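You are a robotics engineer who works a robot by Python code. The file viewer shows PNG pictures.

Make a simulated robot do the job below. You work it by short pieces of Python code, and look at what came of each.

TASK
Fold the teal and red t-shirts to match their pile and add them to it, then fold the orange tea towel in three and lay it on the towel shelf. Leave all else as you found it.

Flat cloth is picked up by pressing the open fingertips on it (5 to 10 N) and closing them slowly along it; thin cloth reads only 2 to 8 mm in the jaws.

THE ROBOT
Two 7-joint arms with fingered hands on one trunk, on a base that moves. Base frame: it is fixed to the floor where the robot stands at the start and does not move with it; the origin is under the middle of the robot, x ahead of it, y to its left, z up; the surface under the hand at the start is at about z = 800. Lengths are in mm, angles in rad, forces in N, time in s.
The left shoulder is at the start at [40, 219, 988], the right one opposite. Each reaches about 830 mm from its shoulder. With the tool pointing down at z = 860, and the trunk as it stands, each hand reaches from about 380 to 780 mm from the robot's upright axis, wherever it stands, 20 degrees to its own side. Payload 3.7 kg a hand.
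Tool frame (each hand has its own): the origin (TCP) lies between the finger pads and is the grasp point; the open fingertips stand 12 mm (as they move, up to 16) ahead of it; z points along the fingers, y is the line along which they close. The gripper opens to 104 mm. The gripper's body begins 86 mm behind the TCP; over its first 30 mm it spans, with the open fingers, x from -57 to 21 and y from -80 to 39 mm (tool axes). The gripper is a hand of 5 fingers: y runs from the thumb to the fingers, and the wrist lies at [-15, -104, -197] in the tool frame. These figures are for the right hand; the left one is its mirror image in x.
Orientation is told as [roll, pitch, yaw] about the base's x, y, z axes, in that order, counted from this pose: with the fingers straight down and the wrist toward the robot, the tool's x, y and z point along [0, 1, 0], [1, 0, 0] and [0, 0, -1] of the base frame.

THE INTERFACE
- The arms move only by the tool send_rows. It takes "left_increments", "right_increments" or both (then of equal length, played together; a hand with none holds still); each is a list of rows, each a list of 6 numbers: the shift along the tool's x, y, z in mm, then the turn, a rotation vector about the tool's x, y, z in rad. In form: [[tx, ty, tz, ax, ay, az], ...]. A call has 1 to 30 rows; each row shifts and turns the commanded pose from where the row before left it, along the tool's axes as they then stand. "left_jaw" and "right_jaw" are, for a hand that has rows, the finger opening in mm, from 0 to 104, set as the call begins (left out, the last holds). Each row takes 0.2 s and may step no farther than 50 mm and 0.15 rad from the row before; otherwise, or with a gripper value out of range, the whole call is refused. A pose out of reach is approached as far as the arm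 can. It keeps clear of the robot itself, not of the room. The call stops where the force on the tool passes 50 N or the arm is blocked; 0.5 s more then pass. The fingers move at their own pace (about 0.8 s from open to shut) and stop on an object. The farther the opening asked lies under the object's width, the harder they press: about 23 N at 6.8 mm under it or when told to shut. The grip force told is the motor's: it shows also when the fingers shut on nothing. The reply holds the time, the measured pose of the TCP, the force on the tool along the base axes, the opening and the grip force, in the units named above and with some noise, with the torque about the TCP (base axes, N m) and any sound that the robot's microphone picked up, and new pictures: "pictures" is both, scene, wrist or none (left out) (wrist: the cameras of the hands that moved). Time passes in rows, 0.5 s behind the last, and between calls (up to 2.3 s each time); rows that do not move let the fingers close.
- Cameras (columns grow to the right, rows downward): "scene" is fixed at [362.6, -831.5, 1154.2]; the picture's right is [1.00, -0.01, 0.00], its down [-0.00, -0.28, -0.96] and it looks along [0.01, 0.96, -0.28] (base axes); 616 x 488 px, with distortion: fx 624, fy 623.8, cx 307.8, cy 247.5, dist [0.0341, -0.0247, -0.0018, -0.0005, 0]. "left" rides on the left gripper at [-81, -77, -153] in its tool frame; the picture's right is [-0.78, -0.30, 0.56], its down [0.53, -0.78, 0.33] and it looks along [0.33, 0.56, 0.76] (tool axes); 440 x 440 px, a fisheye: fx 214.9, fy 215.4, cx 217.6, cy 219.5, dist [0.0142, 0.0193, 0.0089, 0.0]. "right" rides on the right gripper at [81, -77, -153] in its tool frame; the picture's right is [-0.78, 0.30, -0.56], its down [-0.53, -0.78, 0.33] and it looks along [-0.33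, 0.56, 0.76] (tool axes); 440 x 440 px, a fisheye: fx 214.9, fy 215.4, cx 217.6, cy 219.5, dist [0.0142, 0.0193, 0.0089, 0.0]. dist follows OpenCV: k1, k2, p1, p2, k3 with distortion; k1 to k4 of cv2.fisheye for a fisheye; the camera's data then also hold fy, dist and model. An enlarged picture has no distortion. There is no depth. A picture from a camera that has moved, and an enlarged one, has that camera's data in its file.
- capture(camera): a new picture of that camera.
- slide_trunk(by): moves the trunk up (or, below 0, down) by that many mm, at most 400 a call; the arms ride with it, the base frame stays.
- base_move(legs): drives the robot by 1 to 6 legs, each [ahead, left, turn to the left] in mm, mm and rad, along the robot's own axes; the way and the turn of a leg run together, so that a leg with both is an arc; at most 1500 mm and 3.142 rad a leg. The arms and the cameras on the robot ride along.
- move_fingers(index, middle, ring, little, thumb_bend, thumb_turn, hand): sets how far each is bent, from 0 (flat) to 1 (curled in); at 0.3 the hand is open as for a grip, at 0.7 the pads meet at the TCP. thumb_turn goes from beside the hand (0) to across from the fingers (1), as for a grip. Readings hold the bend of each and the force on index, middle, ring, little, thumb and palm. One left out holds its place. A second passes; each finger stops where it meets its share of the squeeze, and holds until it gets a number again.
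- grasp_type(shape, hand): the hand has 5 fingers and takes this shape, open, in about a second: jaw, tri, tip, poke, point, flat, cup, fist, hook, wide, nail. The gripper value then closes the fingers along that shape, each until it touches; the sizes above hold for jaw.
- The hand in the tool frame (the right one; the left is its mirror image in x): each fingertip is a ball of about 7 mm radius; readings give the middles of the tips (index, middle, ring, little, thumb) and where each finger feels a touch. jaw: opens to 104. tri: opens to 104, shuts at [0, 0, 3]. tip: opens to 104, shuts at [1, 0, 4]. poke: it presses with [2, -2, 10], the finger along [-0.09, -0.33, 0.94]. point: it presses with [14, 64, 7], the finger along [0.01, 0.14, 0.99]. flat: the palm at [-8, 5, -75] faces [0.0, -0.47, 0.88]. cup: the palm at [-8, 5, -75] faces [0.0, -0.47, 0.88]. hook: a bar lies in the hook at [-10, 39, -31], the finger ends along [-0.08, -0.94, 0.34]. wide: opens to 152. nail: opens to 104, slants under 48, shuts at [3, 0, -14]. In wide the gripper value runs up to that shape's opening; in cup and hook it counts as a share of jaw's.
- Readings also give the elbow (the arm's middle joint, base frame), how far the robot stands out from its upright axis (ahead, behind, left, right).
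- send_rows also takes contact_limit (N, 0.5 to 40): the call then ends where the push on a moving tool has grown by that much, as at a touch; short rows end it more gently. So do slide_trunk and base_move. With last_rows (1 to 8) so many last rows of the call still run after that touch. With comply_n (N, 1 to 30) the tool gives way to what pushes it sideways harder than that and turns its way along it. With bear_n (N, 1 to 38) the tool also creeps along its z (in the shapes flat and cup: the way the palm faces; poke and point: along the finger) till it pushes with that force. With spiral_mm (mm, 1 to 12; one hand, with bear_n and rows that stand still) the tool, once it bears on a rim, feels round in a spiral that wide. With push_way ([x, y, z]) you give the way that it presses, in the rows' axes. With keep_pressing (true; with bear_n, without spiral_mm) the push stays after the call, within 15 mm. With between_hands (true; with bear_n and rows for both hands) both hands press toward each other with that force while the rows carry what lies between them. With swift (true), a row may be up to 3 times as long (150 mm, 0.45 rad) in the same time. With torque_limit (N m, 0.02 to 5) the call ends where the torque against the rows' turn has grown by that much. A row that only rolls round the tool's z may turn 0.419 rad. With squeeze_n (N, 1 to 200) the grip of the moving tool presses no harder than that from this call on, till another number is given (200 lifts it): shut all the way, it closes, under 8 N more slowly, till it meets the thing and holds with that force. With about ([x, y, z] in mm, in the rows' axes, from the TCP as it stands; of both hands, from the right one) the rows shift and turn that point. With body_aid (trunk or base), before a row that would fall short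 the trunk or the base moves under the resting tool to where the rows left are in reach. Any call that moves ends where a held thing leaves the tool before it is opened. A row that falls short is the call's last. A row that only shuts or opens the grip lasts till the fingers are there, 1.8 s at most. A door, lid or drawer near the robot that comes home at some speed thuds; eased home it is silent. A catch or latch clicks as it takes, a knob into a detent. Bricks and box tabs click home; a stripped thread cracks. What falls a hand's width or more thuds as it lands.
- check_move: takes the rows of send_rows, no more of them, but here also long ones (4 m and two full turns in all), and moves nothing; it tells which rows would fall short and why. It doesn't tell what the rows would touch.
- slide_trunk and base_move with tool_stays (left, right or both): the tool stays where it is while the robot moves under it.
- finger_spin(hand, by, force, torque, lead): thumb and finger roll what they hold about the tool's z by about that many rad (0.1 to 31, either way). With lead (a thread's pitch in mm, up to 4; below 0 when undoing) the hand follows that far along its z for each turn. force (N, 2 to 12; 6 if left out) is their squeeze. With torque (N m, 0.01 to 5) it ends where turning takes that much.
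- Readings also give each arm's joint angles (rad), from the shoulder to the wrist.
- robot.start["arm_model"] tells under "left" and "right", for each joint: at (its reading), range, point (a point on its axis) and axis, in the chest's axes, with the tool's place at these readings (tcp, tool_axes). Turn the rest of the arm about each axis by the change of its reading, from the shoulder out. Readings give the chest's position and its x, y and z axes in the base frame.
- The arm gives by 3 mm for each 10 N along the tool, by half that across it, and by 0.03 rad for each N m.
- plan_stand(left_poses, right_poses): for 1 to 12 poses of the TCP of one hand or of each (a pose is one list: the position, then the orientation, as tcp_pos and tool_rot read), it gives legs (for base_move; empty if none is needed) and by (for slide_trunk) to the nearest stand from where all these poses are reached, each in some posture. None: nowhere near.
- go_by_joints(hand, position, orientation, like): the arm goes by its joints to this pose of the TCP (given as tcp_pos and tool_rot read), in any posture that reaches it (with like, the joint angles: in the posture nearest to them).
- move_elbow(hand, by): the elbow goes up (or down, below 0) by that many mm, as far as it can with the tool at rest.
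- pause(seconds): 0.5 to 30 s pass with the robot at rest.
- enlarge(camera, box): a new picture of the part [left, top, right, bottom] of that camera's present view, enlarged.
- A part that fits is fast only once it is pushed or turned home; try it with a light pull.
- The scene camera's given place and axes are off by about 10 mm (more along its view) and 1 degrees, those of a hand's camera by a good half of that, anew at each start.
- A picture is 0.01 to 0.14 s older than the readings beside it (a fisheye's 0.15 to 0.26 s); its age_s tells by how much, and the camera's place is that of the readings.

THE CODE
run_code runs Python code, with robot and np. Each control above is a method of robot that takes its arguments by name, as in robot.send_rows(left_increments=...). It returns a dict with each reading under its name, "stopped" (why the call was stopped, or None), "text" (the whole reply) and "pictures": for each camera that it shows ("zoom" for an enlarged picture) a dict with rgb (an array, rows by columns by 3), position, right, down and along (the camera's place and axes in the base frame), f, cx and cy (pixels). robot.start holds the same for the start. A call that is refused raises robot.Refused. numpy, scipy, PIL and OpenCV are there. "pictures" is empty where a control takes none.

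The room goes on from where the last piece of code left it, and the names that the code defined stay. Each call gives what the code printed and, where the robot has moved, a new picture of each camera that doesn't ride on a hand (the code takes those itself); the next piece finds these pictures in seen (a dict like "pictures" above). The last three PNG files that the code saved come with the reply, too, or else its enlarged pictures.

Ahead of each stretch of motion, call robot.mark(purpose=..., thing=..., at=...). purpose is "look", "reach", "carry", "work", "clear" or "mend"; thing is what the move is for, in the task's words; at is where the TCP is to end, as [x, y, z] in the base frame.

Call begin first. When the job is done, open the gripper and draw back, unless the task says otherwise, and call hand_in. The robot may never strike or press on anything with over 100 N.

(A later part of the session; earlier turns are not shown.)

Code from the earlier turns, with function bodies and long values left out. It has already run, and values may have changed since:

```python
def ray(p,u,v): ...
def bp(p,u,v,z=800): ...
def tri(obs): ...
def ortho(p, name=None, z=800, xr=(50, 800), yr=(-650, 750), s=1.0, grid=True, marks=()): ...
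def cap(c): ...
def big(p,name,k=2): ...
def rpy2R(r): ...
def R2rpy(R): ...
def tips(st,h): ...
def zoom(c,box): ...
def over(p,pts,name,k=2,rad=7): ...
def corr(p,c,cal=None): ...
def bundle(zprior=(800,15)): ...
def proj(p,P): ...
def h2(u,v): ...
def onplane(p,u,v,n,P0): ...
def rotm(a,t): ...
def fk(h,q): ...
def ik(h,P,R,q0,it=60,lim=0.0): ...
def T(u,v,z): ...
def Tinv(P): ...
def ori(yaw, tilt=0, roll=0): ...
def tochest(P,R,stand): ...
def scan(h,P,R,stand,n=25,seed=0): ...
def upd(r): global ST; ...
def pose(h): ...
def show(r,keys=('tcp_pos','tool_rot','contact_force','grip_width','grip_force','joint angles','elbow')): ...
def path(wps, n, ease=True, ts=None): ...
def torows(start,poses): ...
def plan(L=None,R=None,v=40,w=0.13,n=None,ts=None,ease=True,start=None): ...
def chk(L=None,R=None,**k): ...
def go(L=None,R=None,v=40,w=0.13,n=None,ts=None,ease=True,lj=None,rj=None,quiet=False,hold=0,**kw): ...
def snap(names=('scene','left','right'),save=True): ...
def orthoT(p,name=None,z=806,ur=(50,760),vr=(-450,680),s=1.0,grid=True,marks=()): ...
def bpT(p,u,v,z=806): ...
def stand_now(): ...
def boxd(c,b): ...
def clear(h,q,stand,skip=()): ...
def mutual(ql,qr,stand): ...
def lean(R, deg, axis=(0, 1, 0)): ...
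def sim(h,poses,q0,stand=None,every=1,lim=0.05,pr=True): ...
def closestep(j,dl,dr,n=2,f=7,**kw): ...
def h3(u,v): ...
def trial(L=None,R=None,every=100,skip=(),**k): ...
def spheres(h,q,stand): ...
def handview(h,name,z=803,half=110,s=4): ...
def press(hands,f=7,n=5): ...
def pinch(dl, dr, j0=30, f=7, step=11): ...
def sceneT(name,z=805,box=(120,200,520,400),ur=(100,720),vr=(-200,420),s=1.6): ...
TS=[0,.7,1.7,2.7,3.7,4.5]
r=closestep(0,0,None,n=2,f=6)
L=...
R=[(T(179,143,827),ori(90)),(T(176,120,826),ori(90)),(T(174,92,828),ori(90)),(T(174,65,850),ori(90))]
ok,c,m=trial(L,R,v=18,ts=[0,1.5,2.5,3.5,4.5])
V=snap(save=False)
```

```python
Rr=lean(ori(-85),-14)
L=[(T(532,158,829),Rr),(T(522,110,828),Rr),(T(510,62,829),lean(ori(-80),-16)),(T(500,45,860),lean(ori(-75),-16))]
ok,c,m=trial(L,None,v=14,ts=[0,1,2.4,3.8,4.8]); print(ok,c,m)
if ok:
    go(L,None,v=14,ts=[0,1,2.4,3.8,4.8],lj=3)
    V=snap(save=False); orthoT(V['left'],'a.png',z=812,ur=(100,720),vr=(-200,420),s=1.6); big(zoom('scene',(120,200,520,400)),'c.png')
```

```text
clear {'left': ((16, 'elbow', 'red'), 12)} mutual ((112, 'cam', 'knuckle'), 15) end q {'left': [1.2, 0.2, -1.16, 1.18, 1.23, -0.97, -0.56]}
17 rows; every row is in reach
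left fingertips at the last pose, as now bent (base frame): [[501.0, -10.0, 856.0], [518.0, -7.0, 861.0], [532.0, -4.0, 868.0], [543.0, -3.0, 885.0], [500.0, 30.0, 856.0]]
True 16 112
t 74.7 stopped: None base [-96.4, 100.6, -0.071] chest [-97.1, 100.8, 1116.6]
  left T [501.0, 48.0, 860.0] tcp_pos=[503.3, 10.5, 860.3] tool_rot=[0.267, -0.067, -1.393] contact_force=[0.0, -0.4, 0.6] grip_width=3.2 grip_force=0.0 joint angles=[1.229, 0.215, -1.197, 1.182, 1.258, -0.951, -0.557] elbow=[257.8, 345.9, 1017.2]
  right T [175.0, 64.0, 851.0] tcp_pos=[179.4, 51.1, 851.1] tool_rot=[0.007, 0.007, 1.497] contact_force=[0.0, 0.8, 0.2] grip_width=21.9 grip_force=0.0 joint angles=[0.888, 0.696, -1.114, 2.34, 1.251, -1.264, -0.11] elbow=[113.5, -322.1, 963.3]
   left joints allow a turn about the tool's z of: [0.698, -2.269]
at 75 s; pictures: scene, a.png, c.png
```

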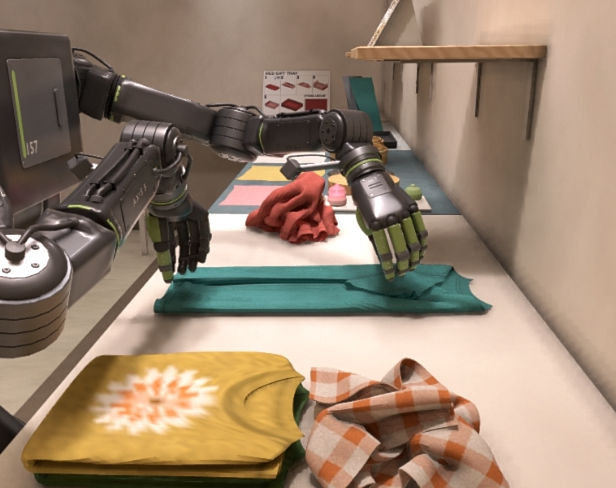

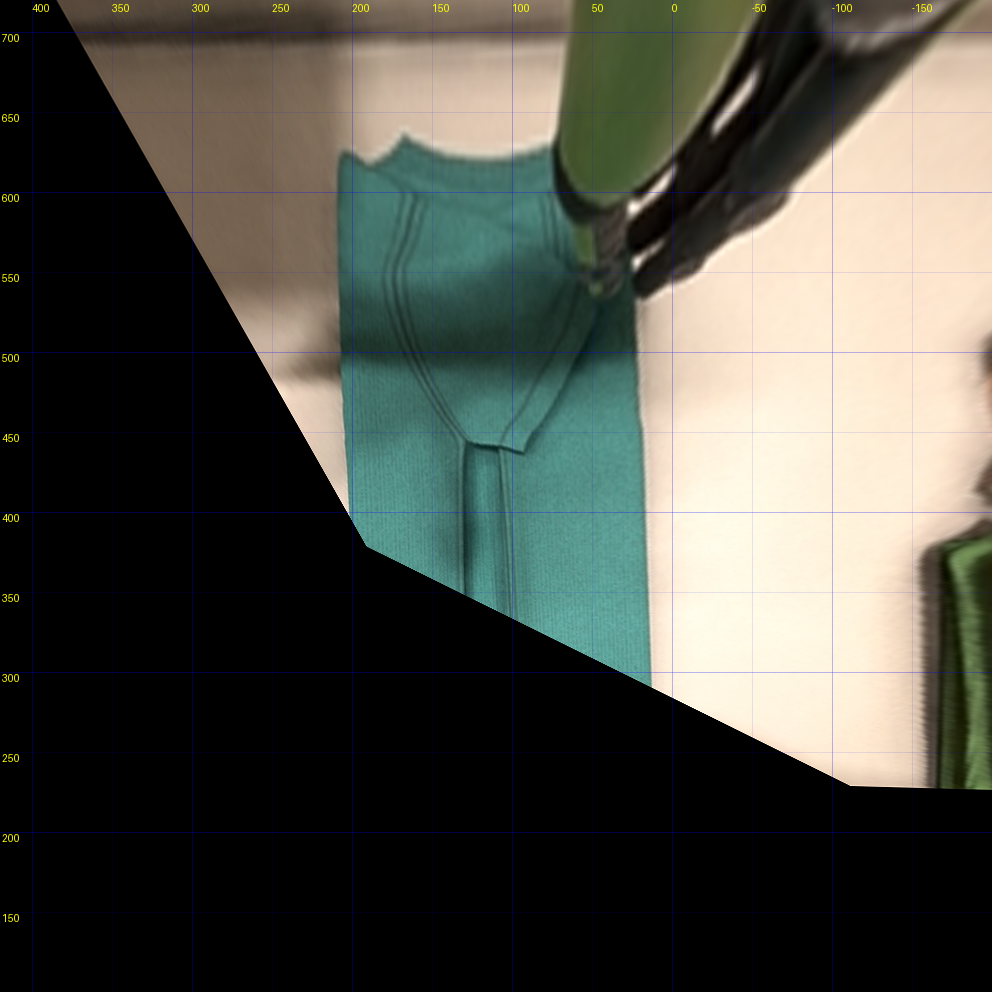

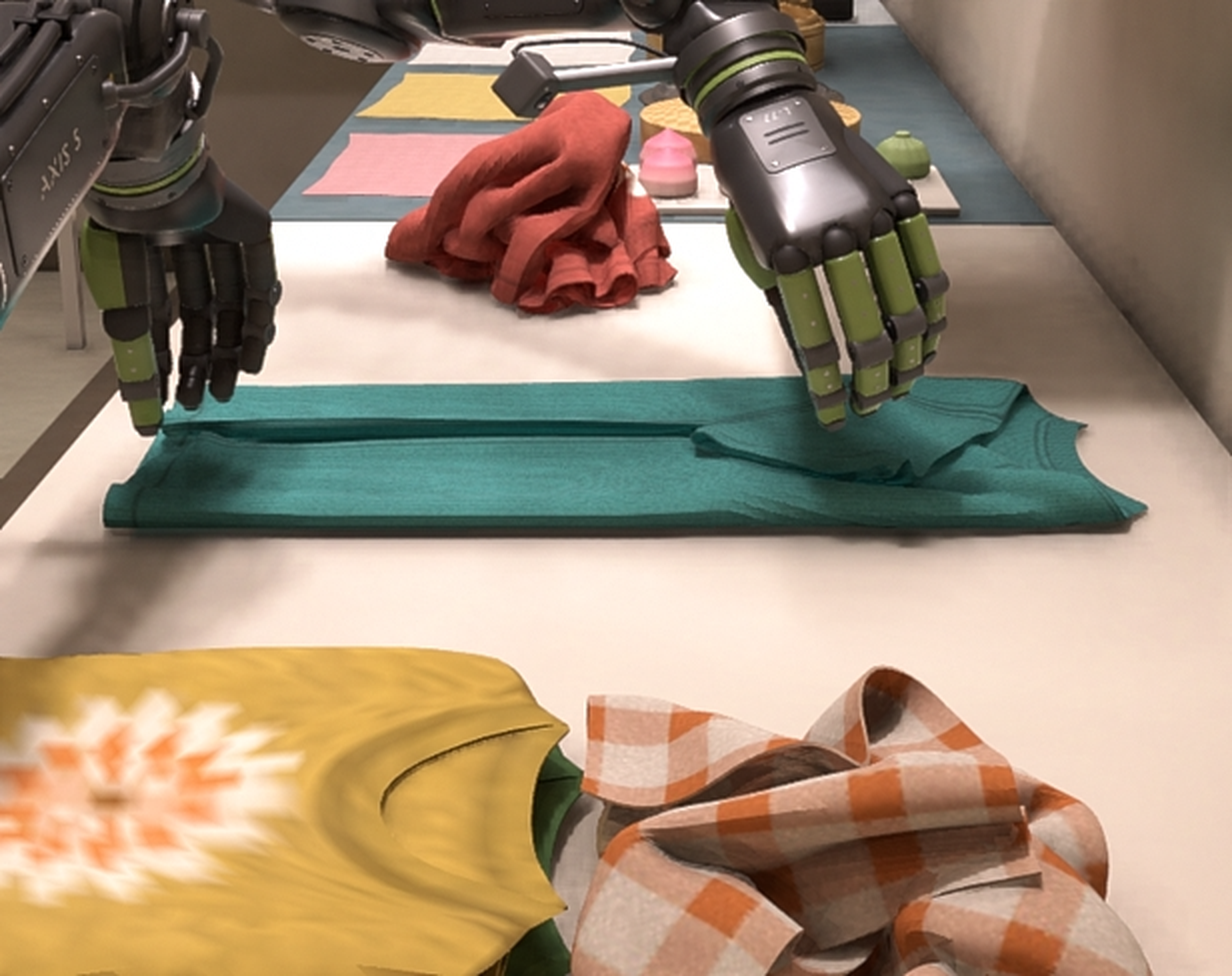

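```python
L=[(T(380,160,880),lean(ori(-85),-8)),(T(230,185,865),ori(-90)),(T(175,184,838),ori(-90))]
R=[(T(176,45,850),ori(90)),(T(177,33,846),ori(90)),(T(178,30,838),ori(90))]
ok,c,m=trial(L,R,ts=[0,1,2,2.7]); print(ok,c,m)
if ok and c>5 and m>5:
    robot.mark(purpose='reach',thing='teal t-shirt, hem corners',at=L[-1][0].tolist())
    go(L,R,ts=[0,1,2,2.7],lj=38,rj=38)
    handview('left','a.png',z=806,half=90,s=4);handview('right','b.png',z=806,half=90,s=4)
    sd=stand_now()
```

```text
clear {'left': ((25, 'wrist', 'shelf'), 2), 'right': ((59, 'elbow', 'pile'), 0)} mutual ((34, 'fingers', 'fingers'), 13) end q {'left': [0.92, 0.96, -1.19, 2.36, 1.39, -1.08, -0.31], 'right': [0.83, 0.84, -1.09, 2.34, 1.3, -1.19, -0.25]}
15 rows; every row is in reach
left fingertips at the last pose, as now bent (base frame): [[181.0, 162.0, 833.0], [198.0, 162.0, 834.0], [214.0, 160.0, 837.0], [230.0, 157.0, 849.0], [189.0, 181.0, 834.0]]
right fingertips at the last pose, as now bent (base frame): [[173.0, 36.0, 834.0], [190.0, 35.0, 834.0], [206.0, 35.0, 838.0], [221.0, 36.0, 850.0], [177.0, -1.0, 835.0]]
True 25 34
t 78.9 stopped: None base [-96.4, 100.6, -0.071] chest [-96.4, 101.6, 1116.1]
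  left T [175.0, 184.0, 837.0] tcp_pos=[188.5, 170.7, 837.3] tool_rot=[0.0, -0.001, -1.649] contact_force=[-0.6, -0.6, -0.3] grip_width=35.3 grip_force=0.1 joint angles=[0.923, 0.965, -1.192, 2.361, 1.384, -1.077, -0.309] elbow=[133.2, 555.4, 1004.9]
  right T [175.0, 32.0, 838.0] tcp_pos=[176.8, 18.7, 838.2] tool_rot=[-0.003, -0.002, 1.495] contact_force=[-0.6, 0.1, 0.2] grip_width=36.9 grip_force=0.0 joint angles=[0.826, 0.84, -1.084, 2.353, 1.3, -1.189, -0.241] elbow=[80.1, -352.7, 970.7]
   left joints allow a turn about the tool's z of: [3.491, -0.349] | right joints allow a turn about the tool's z of: [0.349, -3.491]
at 79 s; pictures: scene, a.png, b.png
```

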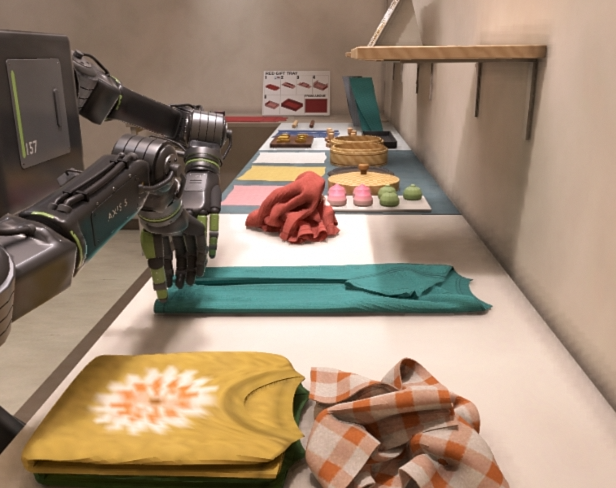

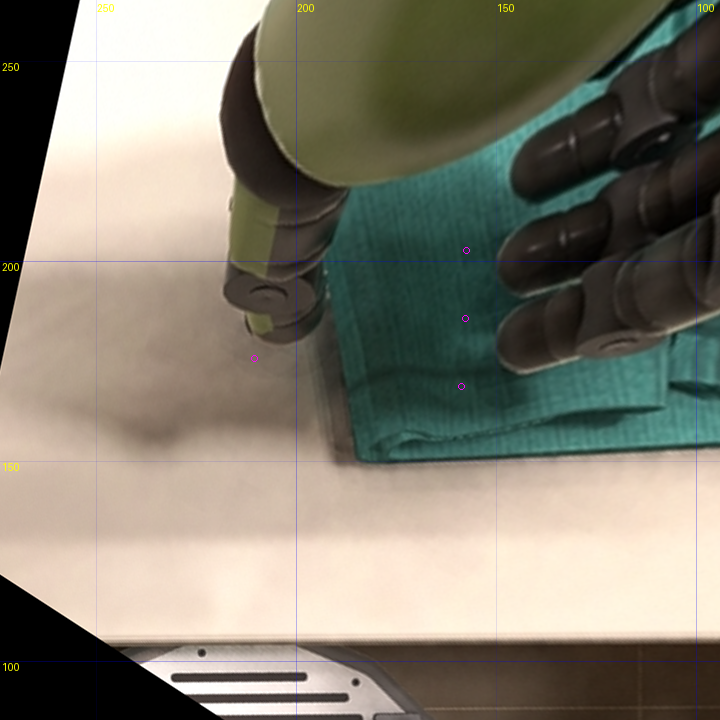

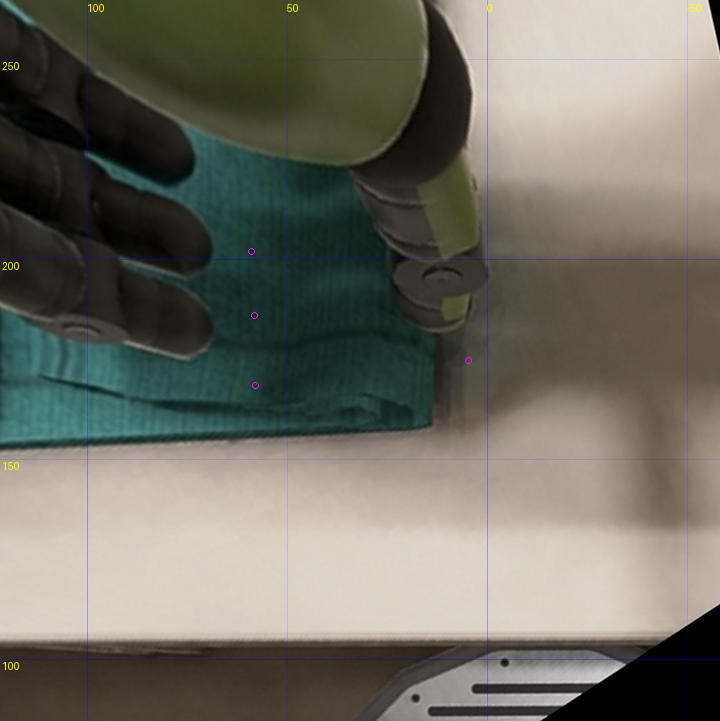

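```python
go([(T(176,172,828),ori(-90)),(T(176,172,820),ori(-90))],[(T(181,29,828),ori(90)),(T(181,29,820),ori(90))],n=4,quiet=True)
robot.mark(purpose='work',thing='teal t-shirt: pinch the hem corners',at=T(176,160,815).tolist())
r=press(('left','right'),f=7,n=4); show(r,('contact_force',))
for j,d in [(28,4),(18,4),(9,3)]:
    r=closestep(j,d,d,n=2,f=7); print(j,[(r[h+'_contact_force'],r[h+'_grip_width'],r[h+'_grip_force']) for h in('left','right')],r['stopped'])
r=closestep(0,0,0,n=2,f=5,squeeze_n=16); show(r,('contact_force','grip_width','grip_force','fingertips'))
big(zoom('left',(160,180,300,320)),'a.png');big(zoom('right',(140,180,280,320)),'b.png')
```

```text
t 81.5 stopped: None base [-96.4, 100.6, -0.071] chest [-98.7, 102.2, 1114.7]
  left T [176.0, 170.0, 814.0] contact_force=[1.6, 0.4, 6.2]
  right T [183.0, 27.0, 814.0] contact_force=[1.2, -0.1, 5.6]
   left joints allow a turn about the tool's z of: [3.665, -0.524] | right joints allow a turn about the tool's z of: [0.698, -3.491]
28 [([0.4, -1.2, 3.7], 22.0, 4.0), ([-0.1, 1.7, 4.5], 23.5, 4.1)] None
18 [([-0.2, 0.9, 5.4], 15.6, 1.7), ([0.6, 1.2, 6.4], 15.6, 2.9)] None
9 [([0.1, 1.1, 7.4], 11.4, 13.7), ([1.0, -0.9, 6.9], 11.1, 9.9)] None
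t 85.3 stopped: None base [-96.4, 100.6, -0.071] chest [-98.9, 102.3, 1114.7]
  left T [175.0, 161.0, 814.0] contact_force=[0.4, 0.0, 6.2] grip_width=9.3 grip_force=15.6 fingertips=[[-5.6, 10.0, 2.5], [10.8, 11.0, 3.0], [26.8, 8.5, 0.4], [43.5, 8.7, -12.6], [-0.1, -6.1, 1.5]]
  right T [182.0, 39.0, 814.0] contact_force=[-0.1, 0.3, 5.3] grip_width=5.9 grip_force=16.1 fingertips=[[6.0, 8.0, 2.1], [-11.2, 8.1, 3.5], [-27.4, 5.5, -0.3], [-42.8, 7.7, -12.1], [0.6, -5.6, 1.6]]
   left joints allow a turn about the tool's z of: [3.491, -0.524] | right joints allow a turn about the tool's z of: [0.698, -3.491]
at 85 s; pictures: scene, a.png, b.png
```

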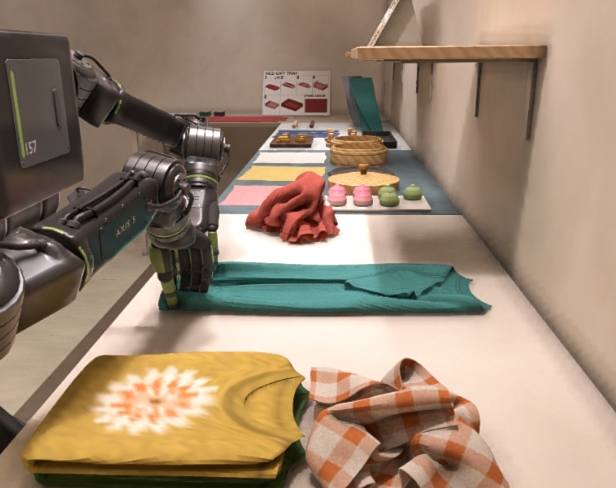

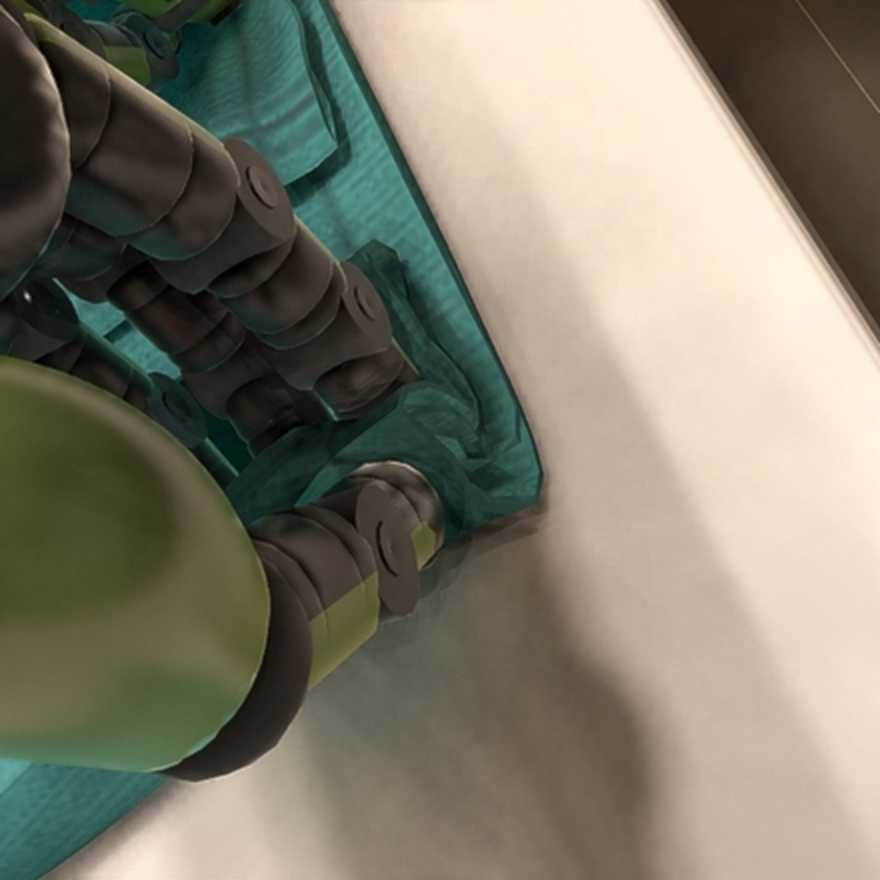

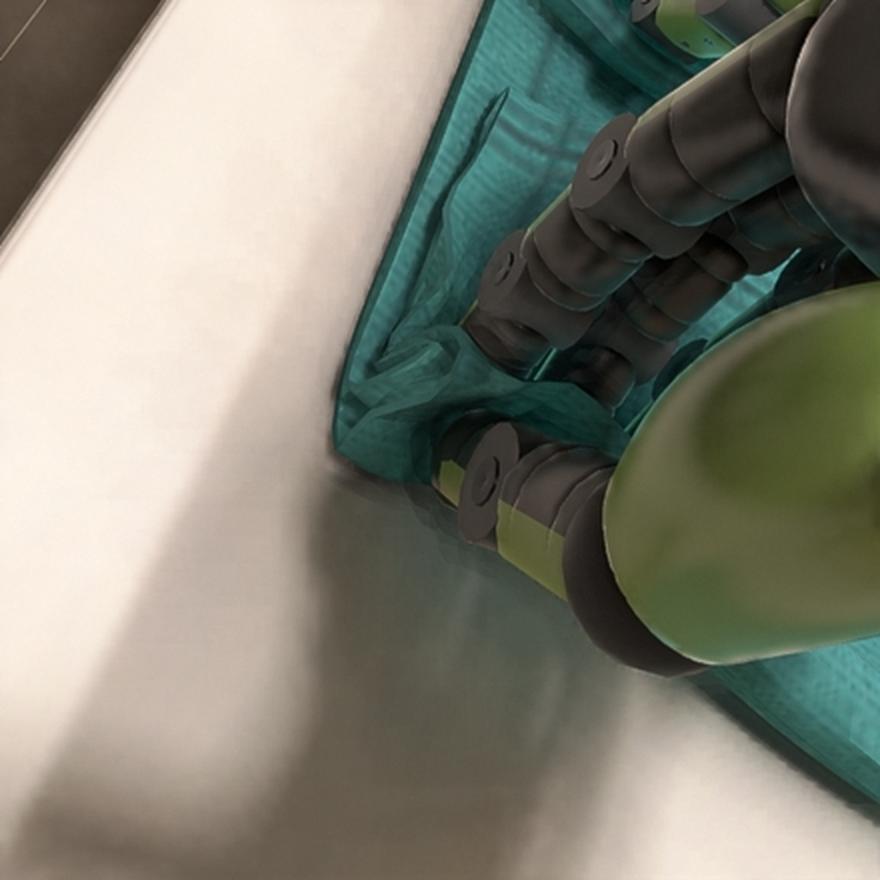

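```python
L=[(T(185,163,860),ori(-90)),(T(235,168,930),lean(ori(-88),-8)),(T(320,172,965),lean(ori(-85),-20))]
R=[(T(190,38,860),ori(90)),(T(240,36,930),lean(ori(88),-8)),(T(325,37,965),lean(ori(85),-20))]
ok,c,m=trial(L,R,v=28); print(ok,c,m)
if ok and c>10:
    robot.mark(purpose='work',thing='teal t-shirt: fold the hem up to the shoulders',at=T(565,176,840).tolist())
    go(L,R,v=28)
    big(zoom('left',(120,130,400,410)),'a.png');big(zoom('right',(40,130,320,410)),'b.png');big(zoom('scene',(120,120,520,400)),'c.png')
```

```text
clear {'left': ((61, 'fore', 'red'), 0), 'right': ((61, 'elbow', 'pile'), 0)} mutual ((2, 'fingers', 'fingers'), 0) end q {'left': [1.23, 0.8, -1.03, 2.13, 1.39, -1.2, -0.35], 'right': [1.16, 0.7, -0.94, 2.11, 1.32, -1.29, -0.33]}
12 rows; every row is in reach
left fingertips at the last pose, as now bent (base frame): [[329.0, 138.0, 959.0], [344.0, 138.0, 964.0], [358.0, 141.0, 972.0], [369.0, 141.0, 990.0], [333.0, 154.0, 962.0]]
right fingertips at the last pose, as now bent (base frame): [[324.0, 22.0, 958.0], [339.0, 19.0, 964.0], [353.0, 15.0, 972.0], [364.0, 15.0, 989.0], [325.0, 8.0, 961.0]]
True 61 2
t 88.2 stopped: None base [-96.4, 100.6, -0.071] chest [-96.2, 102.4, 1115.8]
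  left T [321.0, 173.0, 963.0] tcp_pos=[332.5, 149.1, 962.7] tool_rot=[0.343, -0.027, -1.561] contact_force=[-0.2, -1.2, 0.1] grip_width=6.7 grip_force=15.9 joint angles=[1.218, 0.805, -1.018, 2.143, 1.386, -1.211, -0.34] elbow=[194.1, 517.0, 1045.9]
  right T [325.0, 38.0, 963.0] tcp_pos=[326.8, 14.1, 963.1] tool_rot=[-0.342, -0.027, 1.411] contact_force=[0.5, 1.7, 0.1] grip_width=2.8 grip_force=16.4 joint angles=[1.15, 0.698, -0.937, 2.119, 1.312, -1.299, -0.321] elbow=[144.4, -326.8, 1025.3]
   left joints allow a turn about the tool's z of: [3.142, -1.571] | right joints allow a turn about the tool's z of: [1.396, -3.142]
at 88 s; pictures: scene, a.png, b.png, c.png
```

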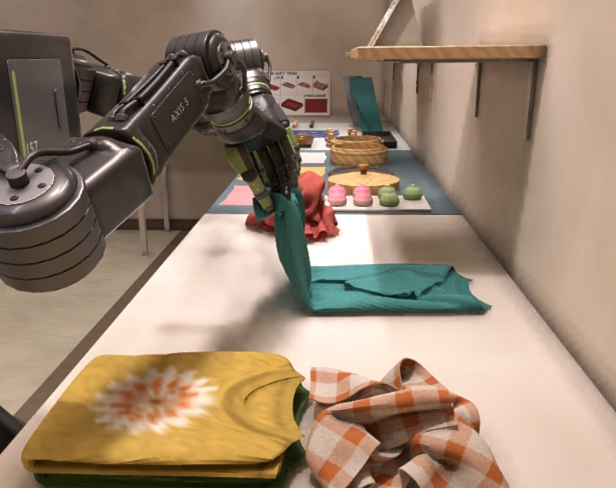

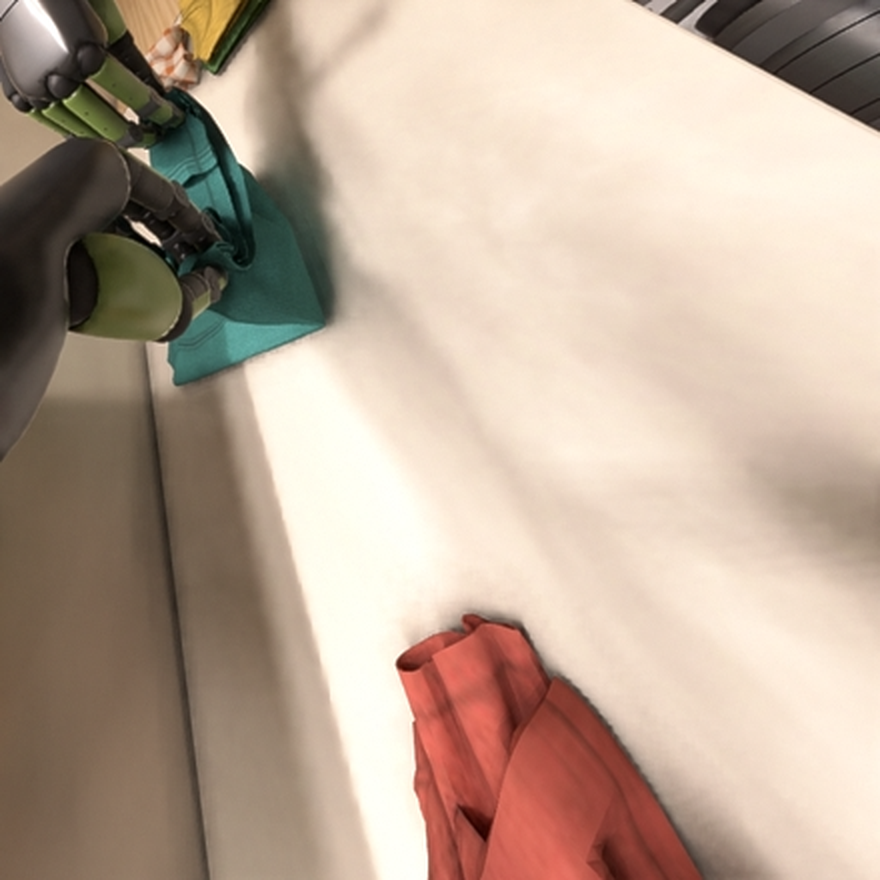

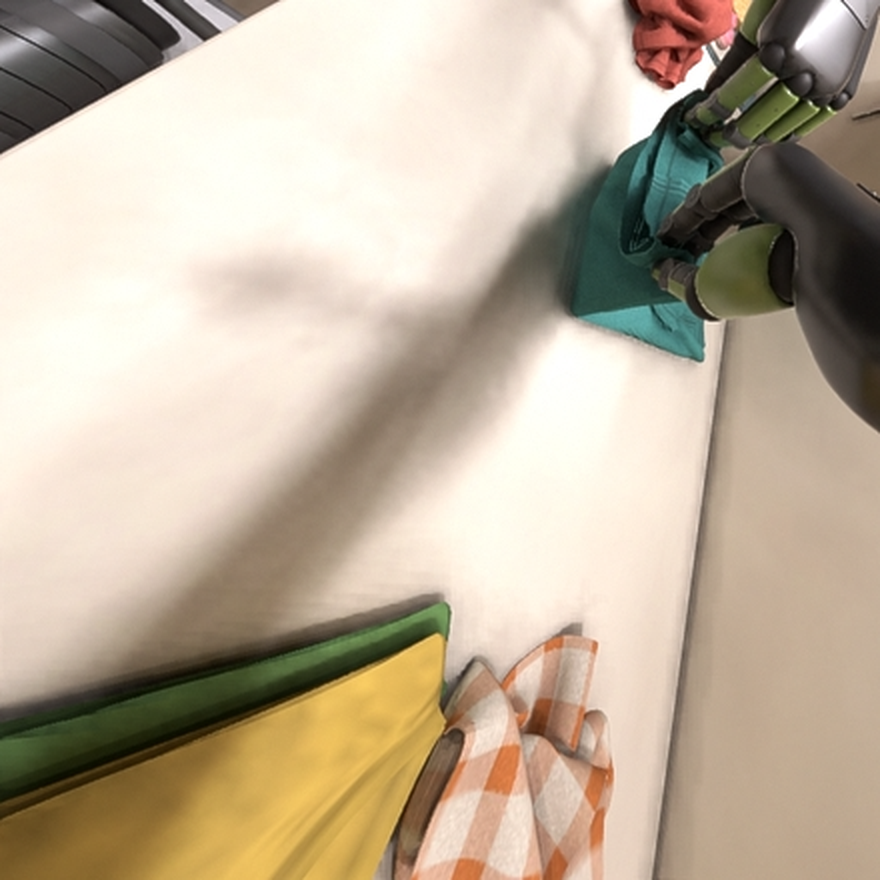

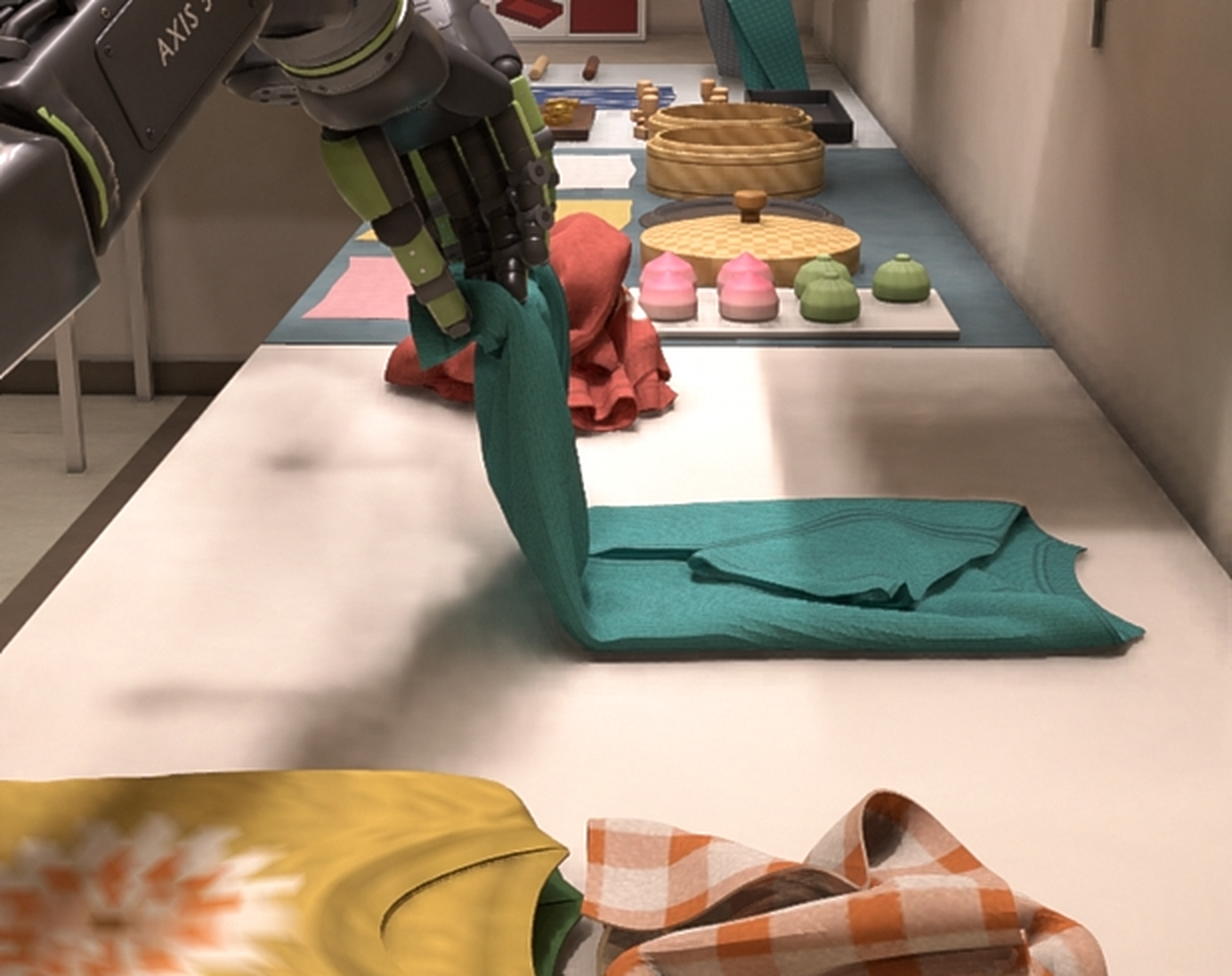

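```python
def LR(pts,vl,vr,yl,yr):
    L=[(T(u,vl(u),z),lean(ori(-y),ln)) for (u,z,ln),y in zip(pts,yl)]
    R=[(T(u+3,vr(u),z),lean(ori(y),ln)) for (u,z,ln),y in zip(pts,yr)]
    return L,R
pts=[(390,975,-33),(465,935,-44),(528,882,-40),(562,842,-30)]
L,R=LR(pts,lambda u:177+(u-390)*0.04,lambda u:38+(u-390)*0.035,[83,80,78,76],[83,80,78,76])
ok,c,m=trial(L,R,v=28); print(ok,c,m)
if ok and c>10:
    go(L,R,v=28)
    big(zoom('left',(120,130,400,410)),'a.png');big(zoom('right',(40,130,320,410)),'b.png');big(zoom('scene',(240,170,520,380)),'c.png')
```

```text
clear {'left': ((14, 'elbow', 'red'), 14), 'right': ((76, 'elbow', 'pile'), 10)} mutual ((18, 'knuckle', 'knuckle'), 0) end q {'left': [1.13, 0.46, -1.11, 1.16, 1.38, -0.76, -1.02], 'right': [1.1, 0.36, -1.04, 1.13, 1.26, -0.8, -0.96]}
15 rows; every row is in reach
left fingertips at the last pose, as now bent (base frame): [[573.0, 130.0, 838.0], [587.0, 132.0, 847.0], [599.0, 140.0, 857.0], [606.0, 142.0, 876.0], [575.0, 146.0, 842.0]]
right fingertips at the last pose, as now bent (base frame): [[567.0, 12.0, 838.0], [581.0, 5.0, 847.0], [592.0, -3.0, 856.0], [598.0, -7.0, 876.0], [568.0, -4.0, 841.0]]
True 14 18
t 91.8 stopped: None base [-96.4, 100.6, -0.071] chest [-95.7, 102.3, 1116.6]
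  left T [564.0, 183.0, 842.0] tcp_pos=[575.6, 140.4, 842.1] tool_rot=[0.514, -0.127, -1.436] contact_force=[-0.2, -0.8, 0.1] grip_width=6.7 grip_force=16.2 joint angles=[1.122, 0.463, -1.103, 1.178, 1.375, -0.757, -1.014] elbow=[230.9, 423.3, 998.7]
  right T [567.0, 44.0, 844.0] tcp_pos=[568.2, 1.4, 844.0] tool_rot=[-0.517, -0.122, 1.288] contact_force=[-0.4, 0.6, 0.4] grip_width=2.6 grip_force=16.6 joint angles=[1.094, 0.36, -1.023, 1.141, 1.244, -0.803, -0.967] elbow=[192.4, -234.1, 987.1]
   left joints allow a turn about the tool's z of: [1.047, -2.618] | right joints allow a turn about the tool's z of: [2.094, -0.873]
at 92 s; pictures: scene, a.png, b.png, c.png
```

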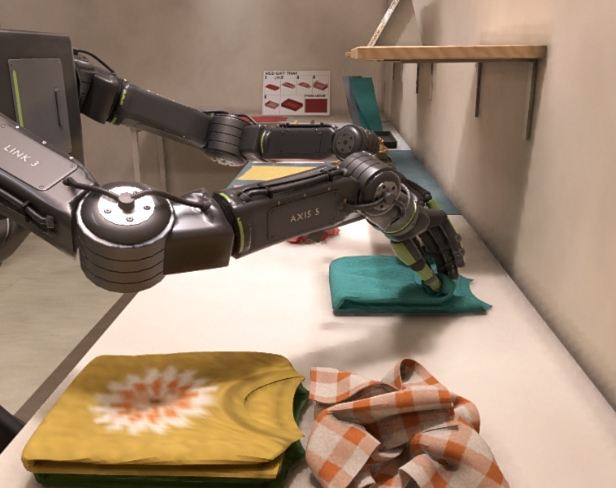

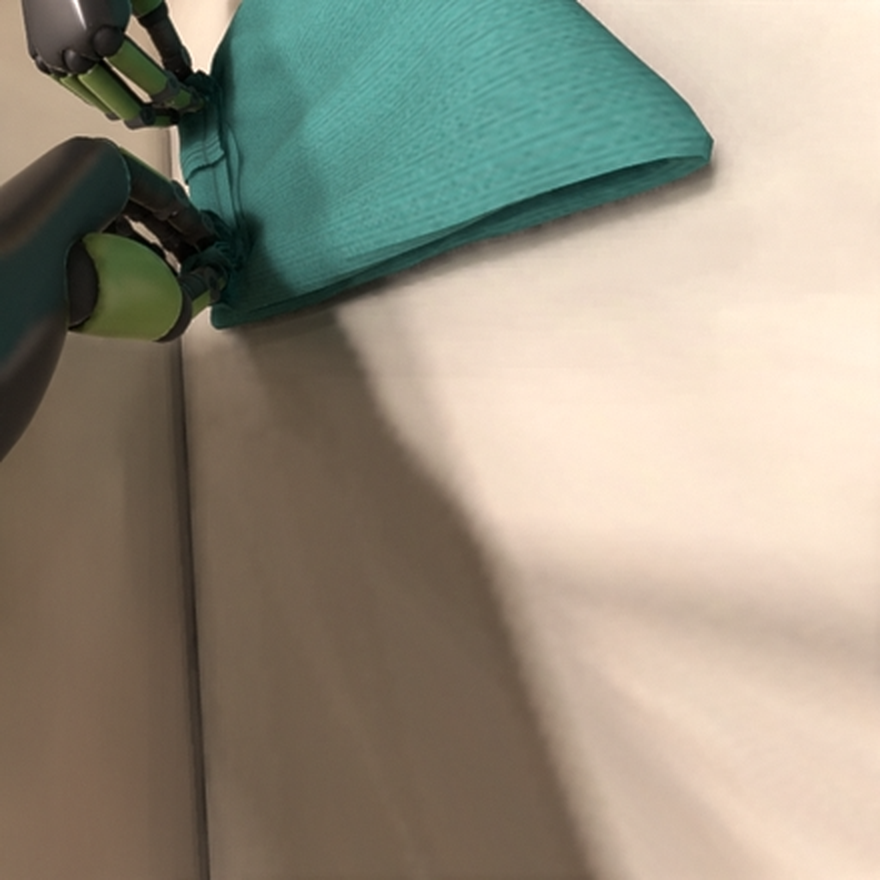

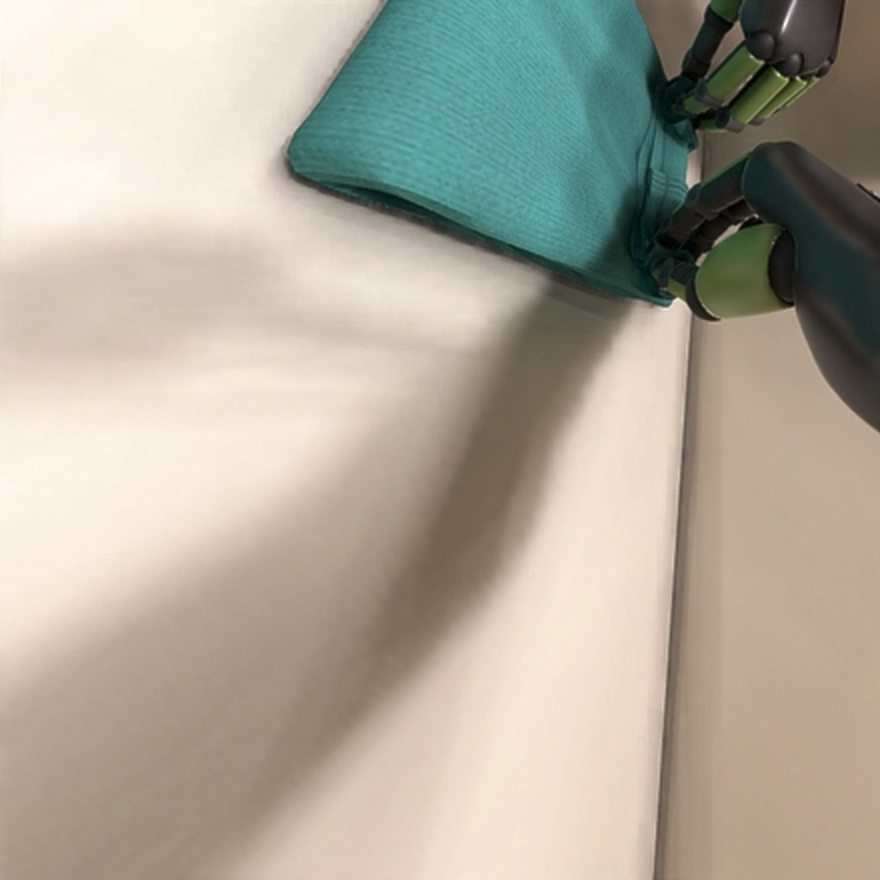

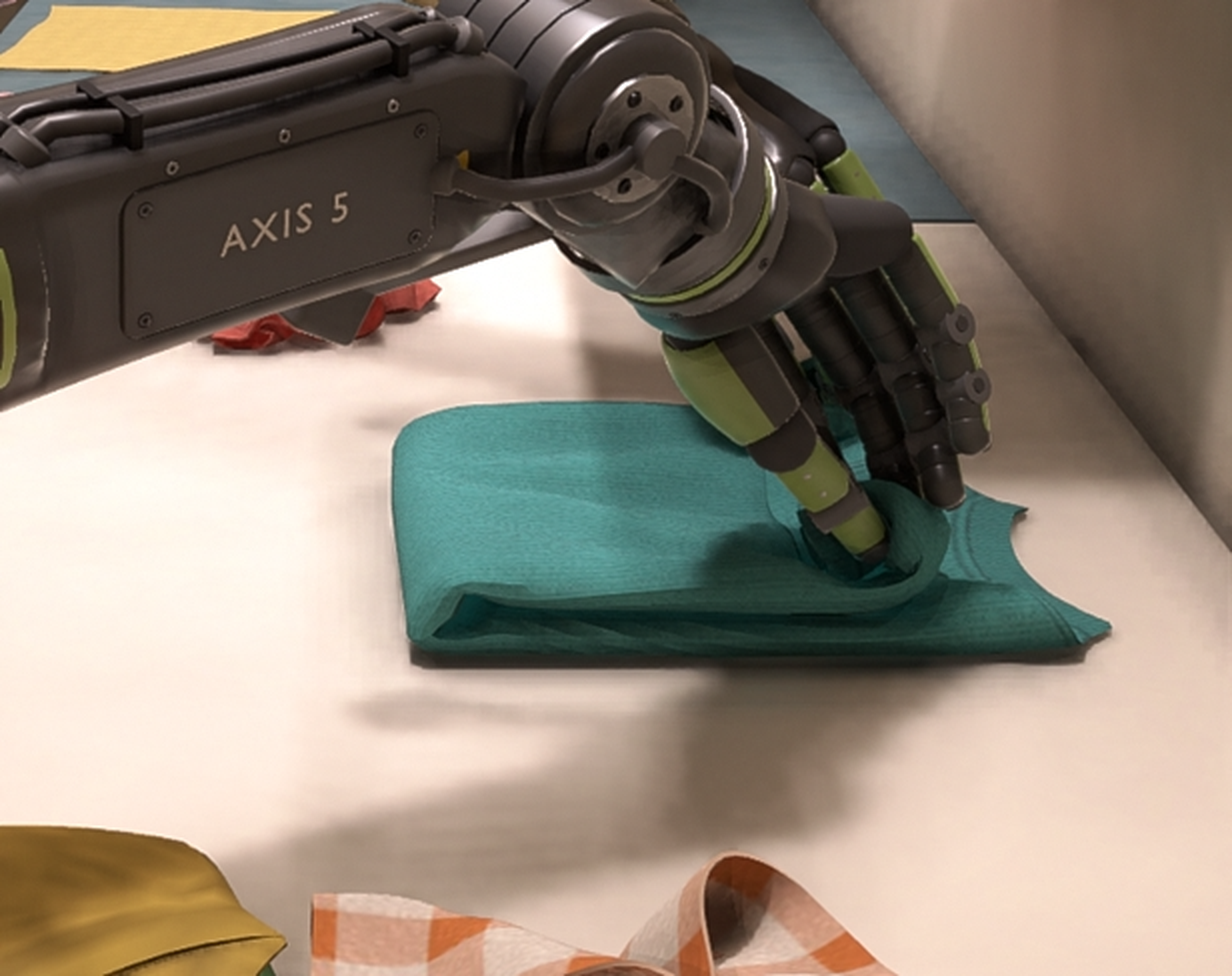

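```python
robot.mark(purpose='clear',thing='teal t-shirt',at=T(505,165,872).tolist())
L=[(T(566,184,845),lean(ori(-76),-30)),(T(556,184,876),lean(ori(-74),-32)),(T(500,176,872),lean(ori(-60),-22))]
R=[(T(569,43,847),lean(ori(76),-30)),(T(559,43,878),lean(ori(74),-32)),(T(503,50,872),lean(ori(60),-22))]
ok,c,m=trial(L,R,v=20,ts=[0,1.4,2.8,4.5]); print(ok,c,m)
go(L,R,v=20,ts=[0,1.4,2.8,4.5],lj=26,rj=26)
big(zoom('left',(120,130,400,410)),'a.png');big(zoom('right',(40,130,320,410)),'b.png');ZS5=zoom('scene',(300,210,520,340));big(ZS5,'c.png')
```

```text
clear {'left': ((13, 'elbow', 'red'), 0), 'right': ((74, 'elbow', 'pile'), 10)} mutual ((28, 'knuckle', 'knuckle'), 10) end q {'left': [1.1, 0.59, -1.11, 1.55, 1.07, -0.85, -0.29], 'right': [1.03, 0.47, -1.01, 1.52, 0.95, -0.93, -0.28]}
11 rows; every row is in reach
left fingertips at the last pose, as now bent (base frame): [[511.0, 127.0, 869.0], [526.0, 134.0, 876.0], [536.0, 146.0, 883.0], [545.0, 151.0, 901.0], [509.0, 143.0, 871.0]]
right fingertips at the last pose, as now bent (base frame): [[506.0, 24.0, 867.0], [519.0, 13.0, 874.0], [527.0, 0.0, 880.0], [536.0, -7.0, 898.0], [503.0, 8.0, 869.0]]
True 13 28
t 95.0 stopped: None base [-96.4, 100.6, -0.071] chest [-95.1, 102.5, 1116.1]
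  left T [500.0, 177.0, 873.0] tcp_pos=[511.5, 139.1, 873.4] tool_rot=[0.334, -0.186, -1.147] contact_force=[0.4, -0.4, -0.5] grip_width=26.0 grip_force=0.1 joint angles=[1.108, 0.6, -1.117, 1.567, 1.065, -0.853, -0.274] elbow=[213.7, 462.8, 1005.2]
  right T [502.0, 50.0, 871.0] tcp_pos=[504.3, 13.0, 870.8] tool_rot=[-0.334, -0.191, 1.002] contact_force=[-0.6, -0.8, -0.2] grip_width=25.1 grip_force=0.0 joint angles=[1.042, 0.478, -1.016, 1.536, 0.951, -0.927, -0.267] elbow=[168.7, -266.8, 980.8]
   left joints allow a turn about the tool's z of: [2.443, -2.793] | right joints allow a turn about the tool's z of: [2.618, -1.745]
at 95 s; pictures: scene, a.png, b.png, c.png
```

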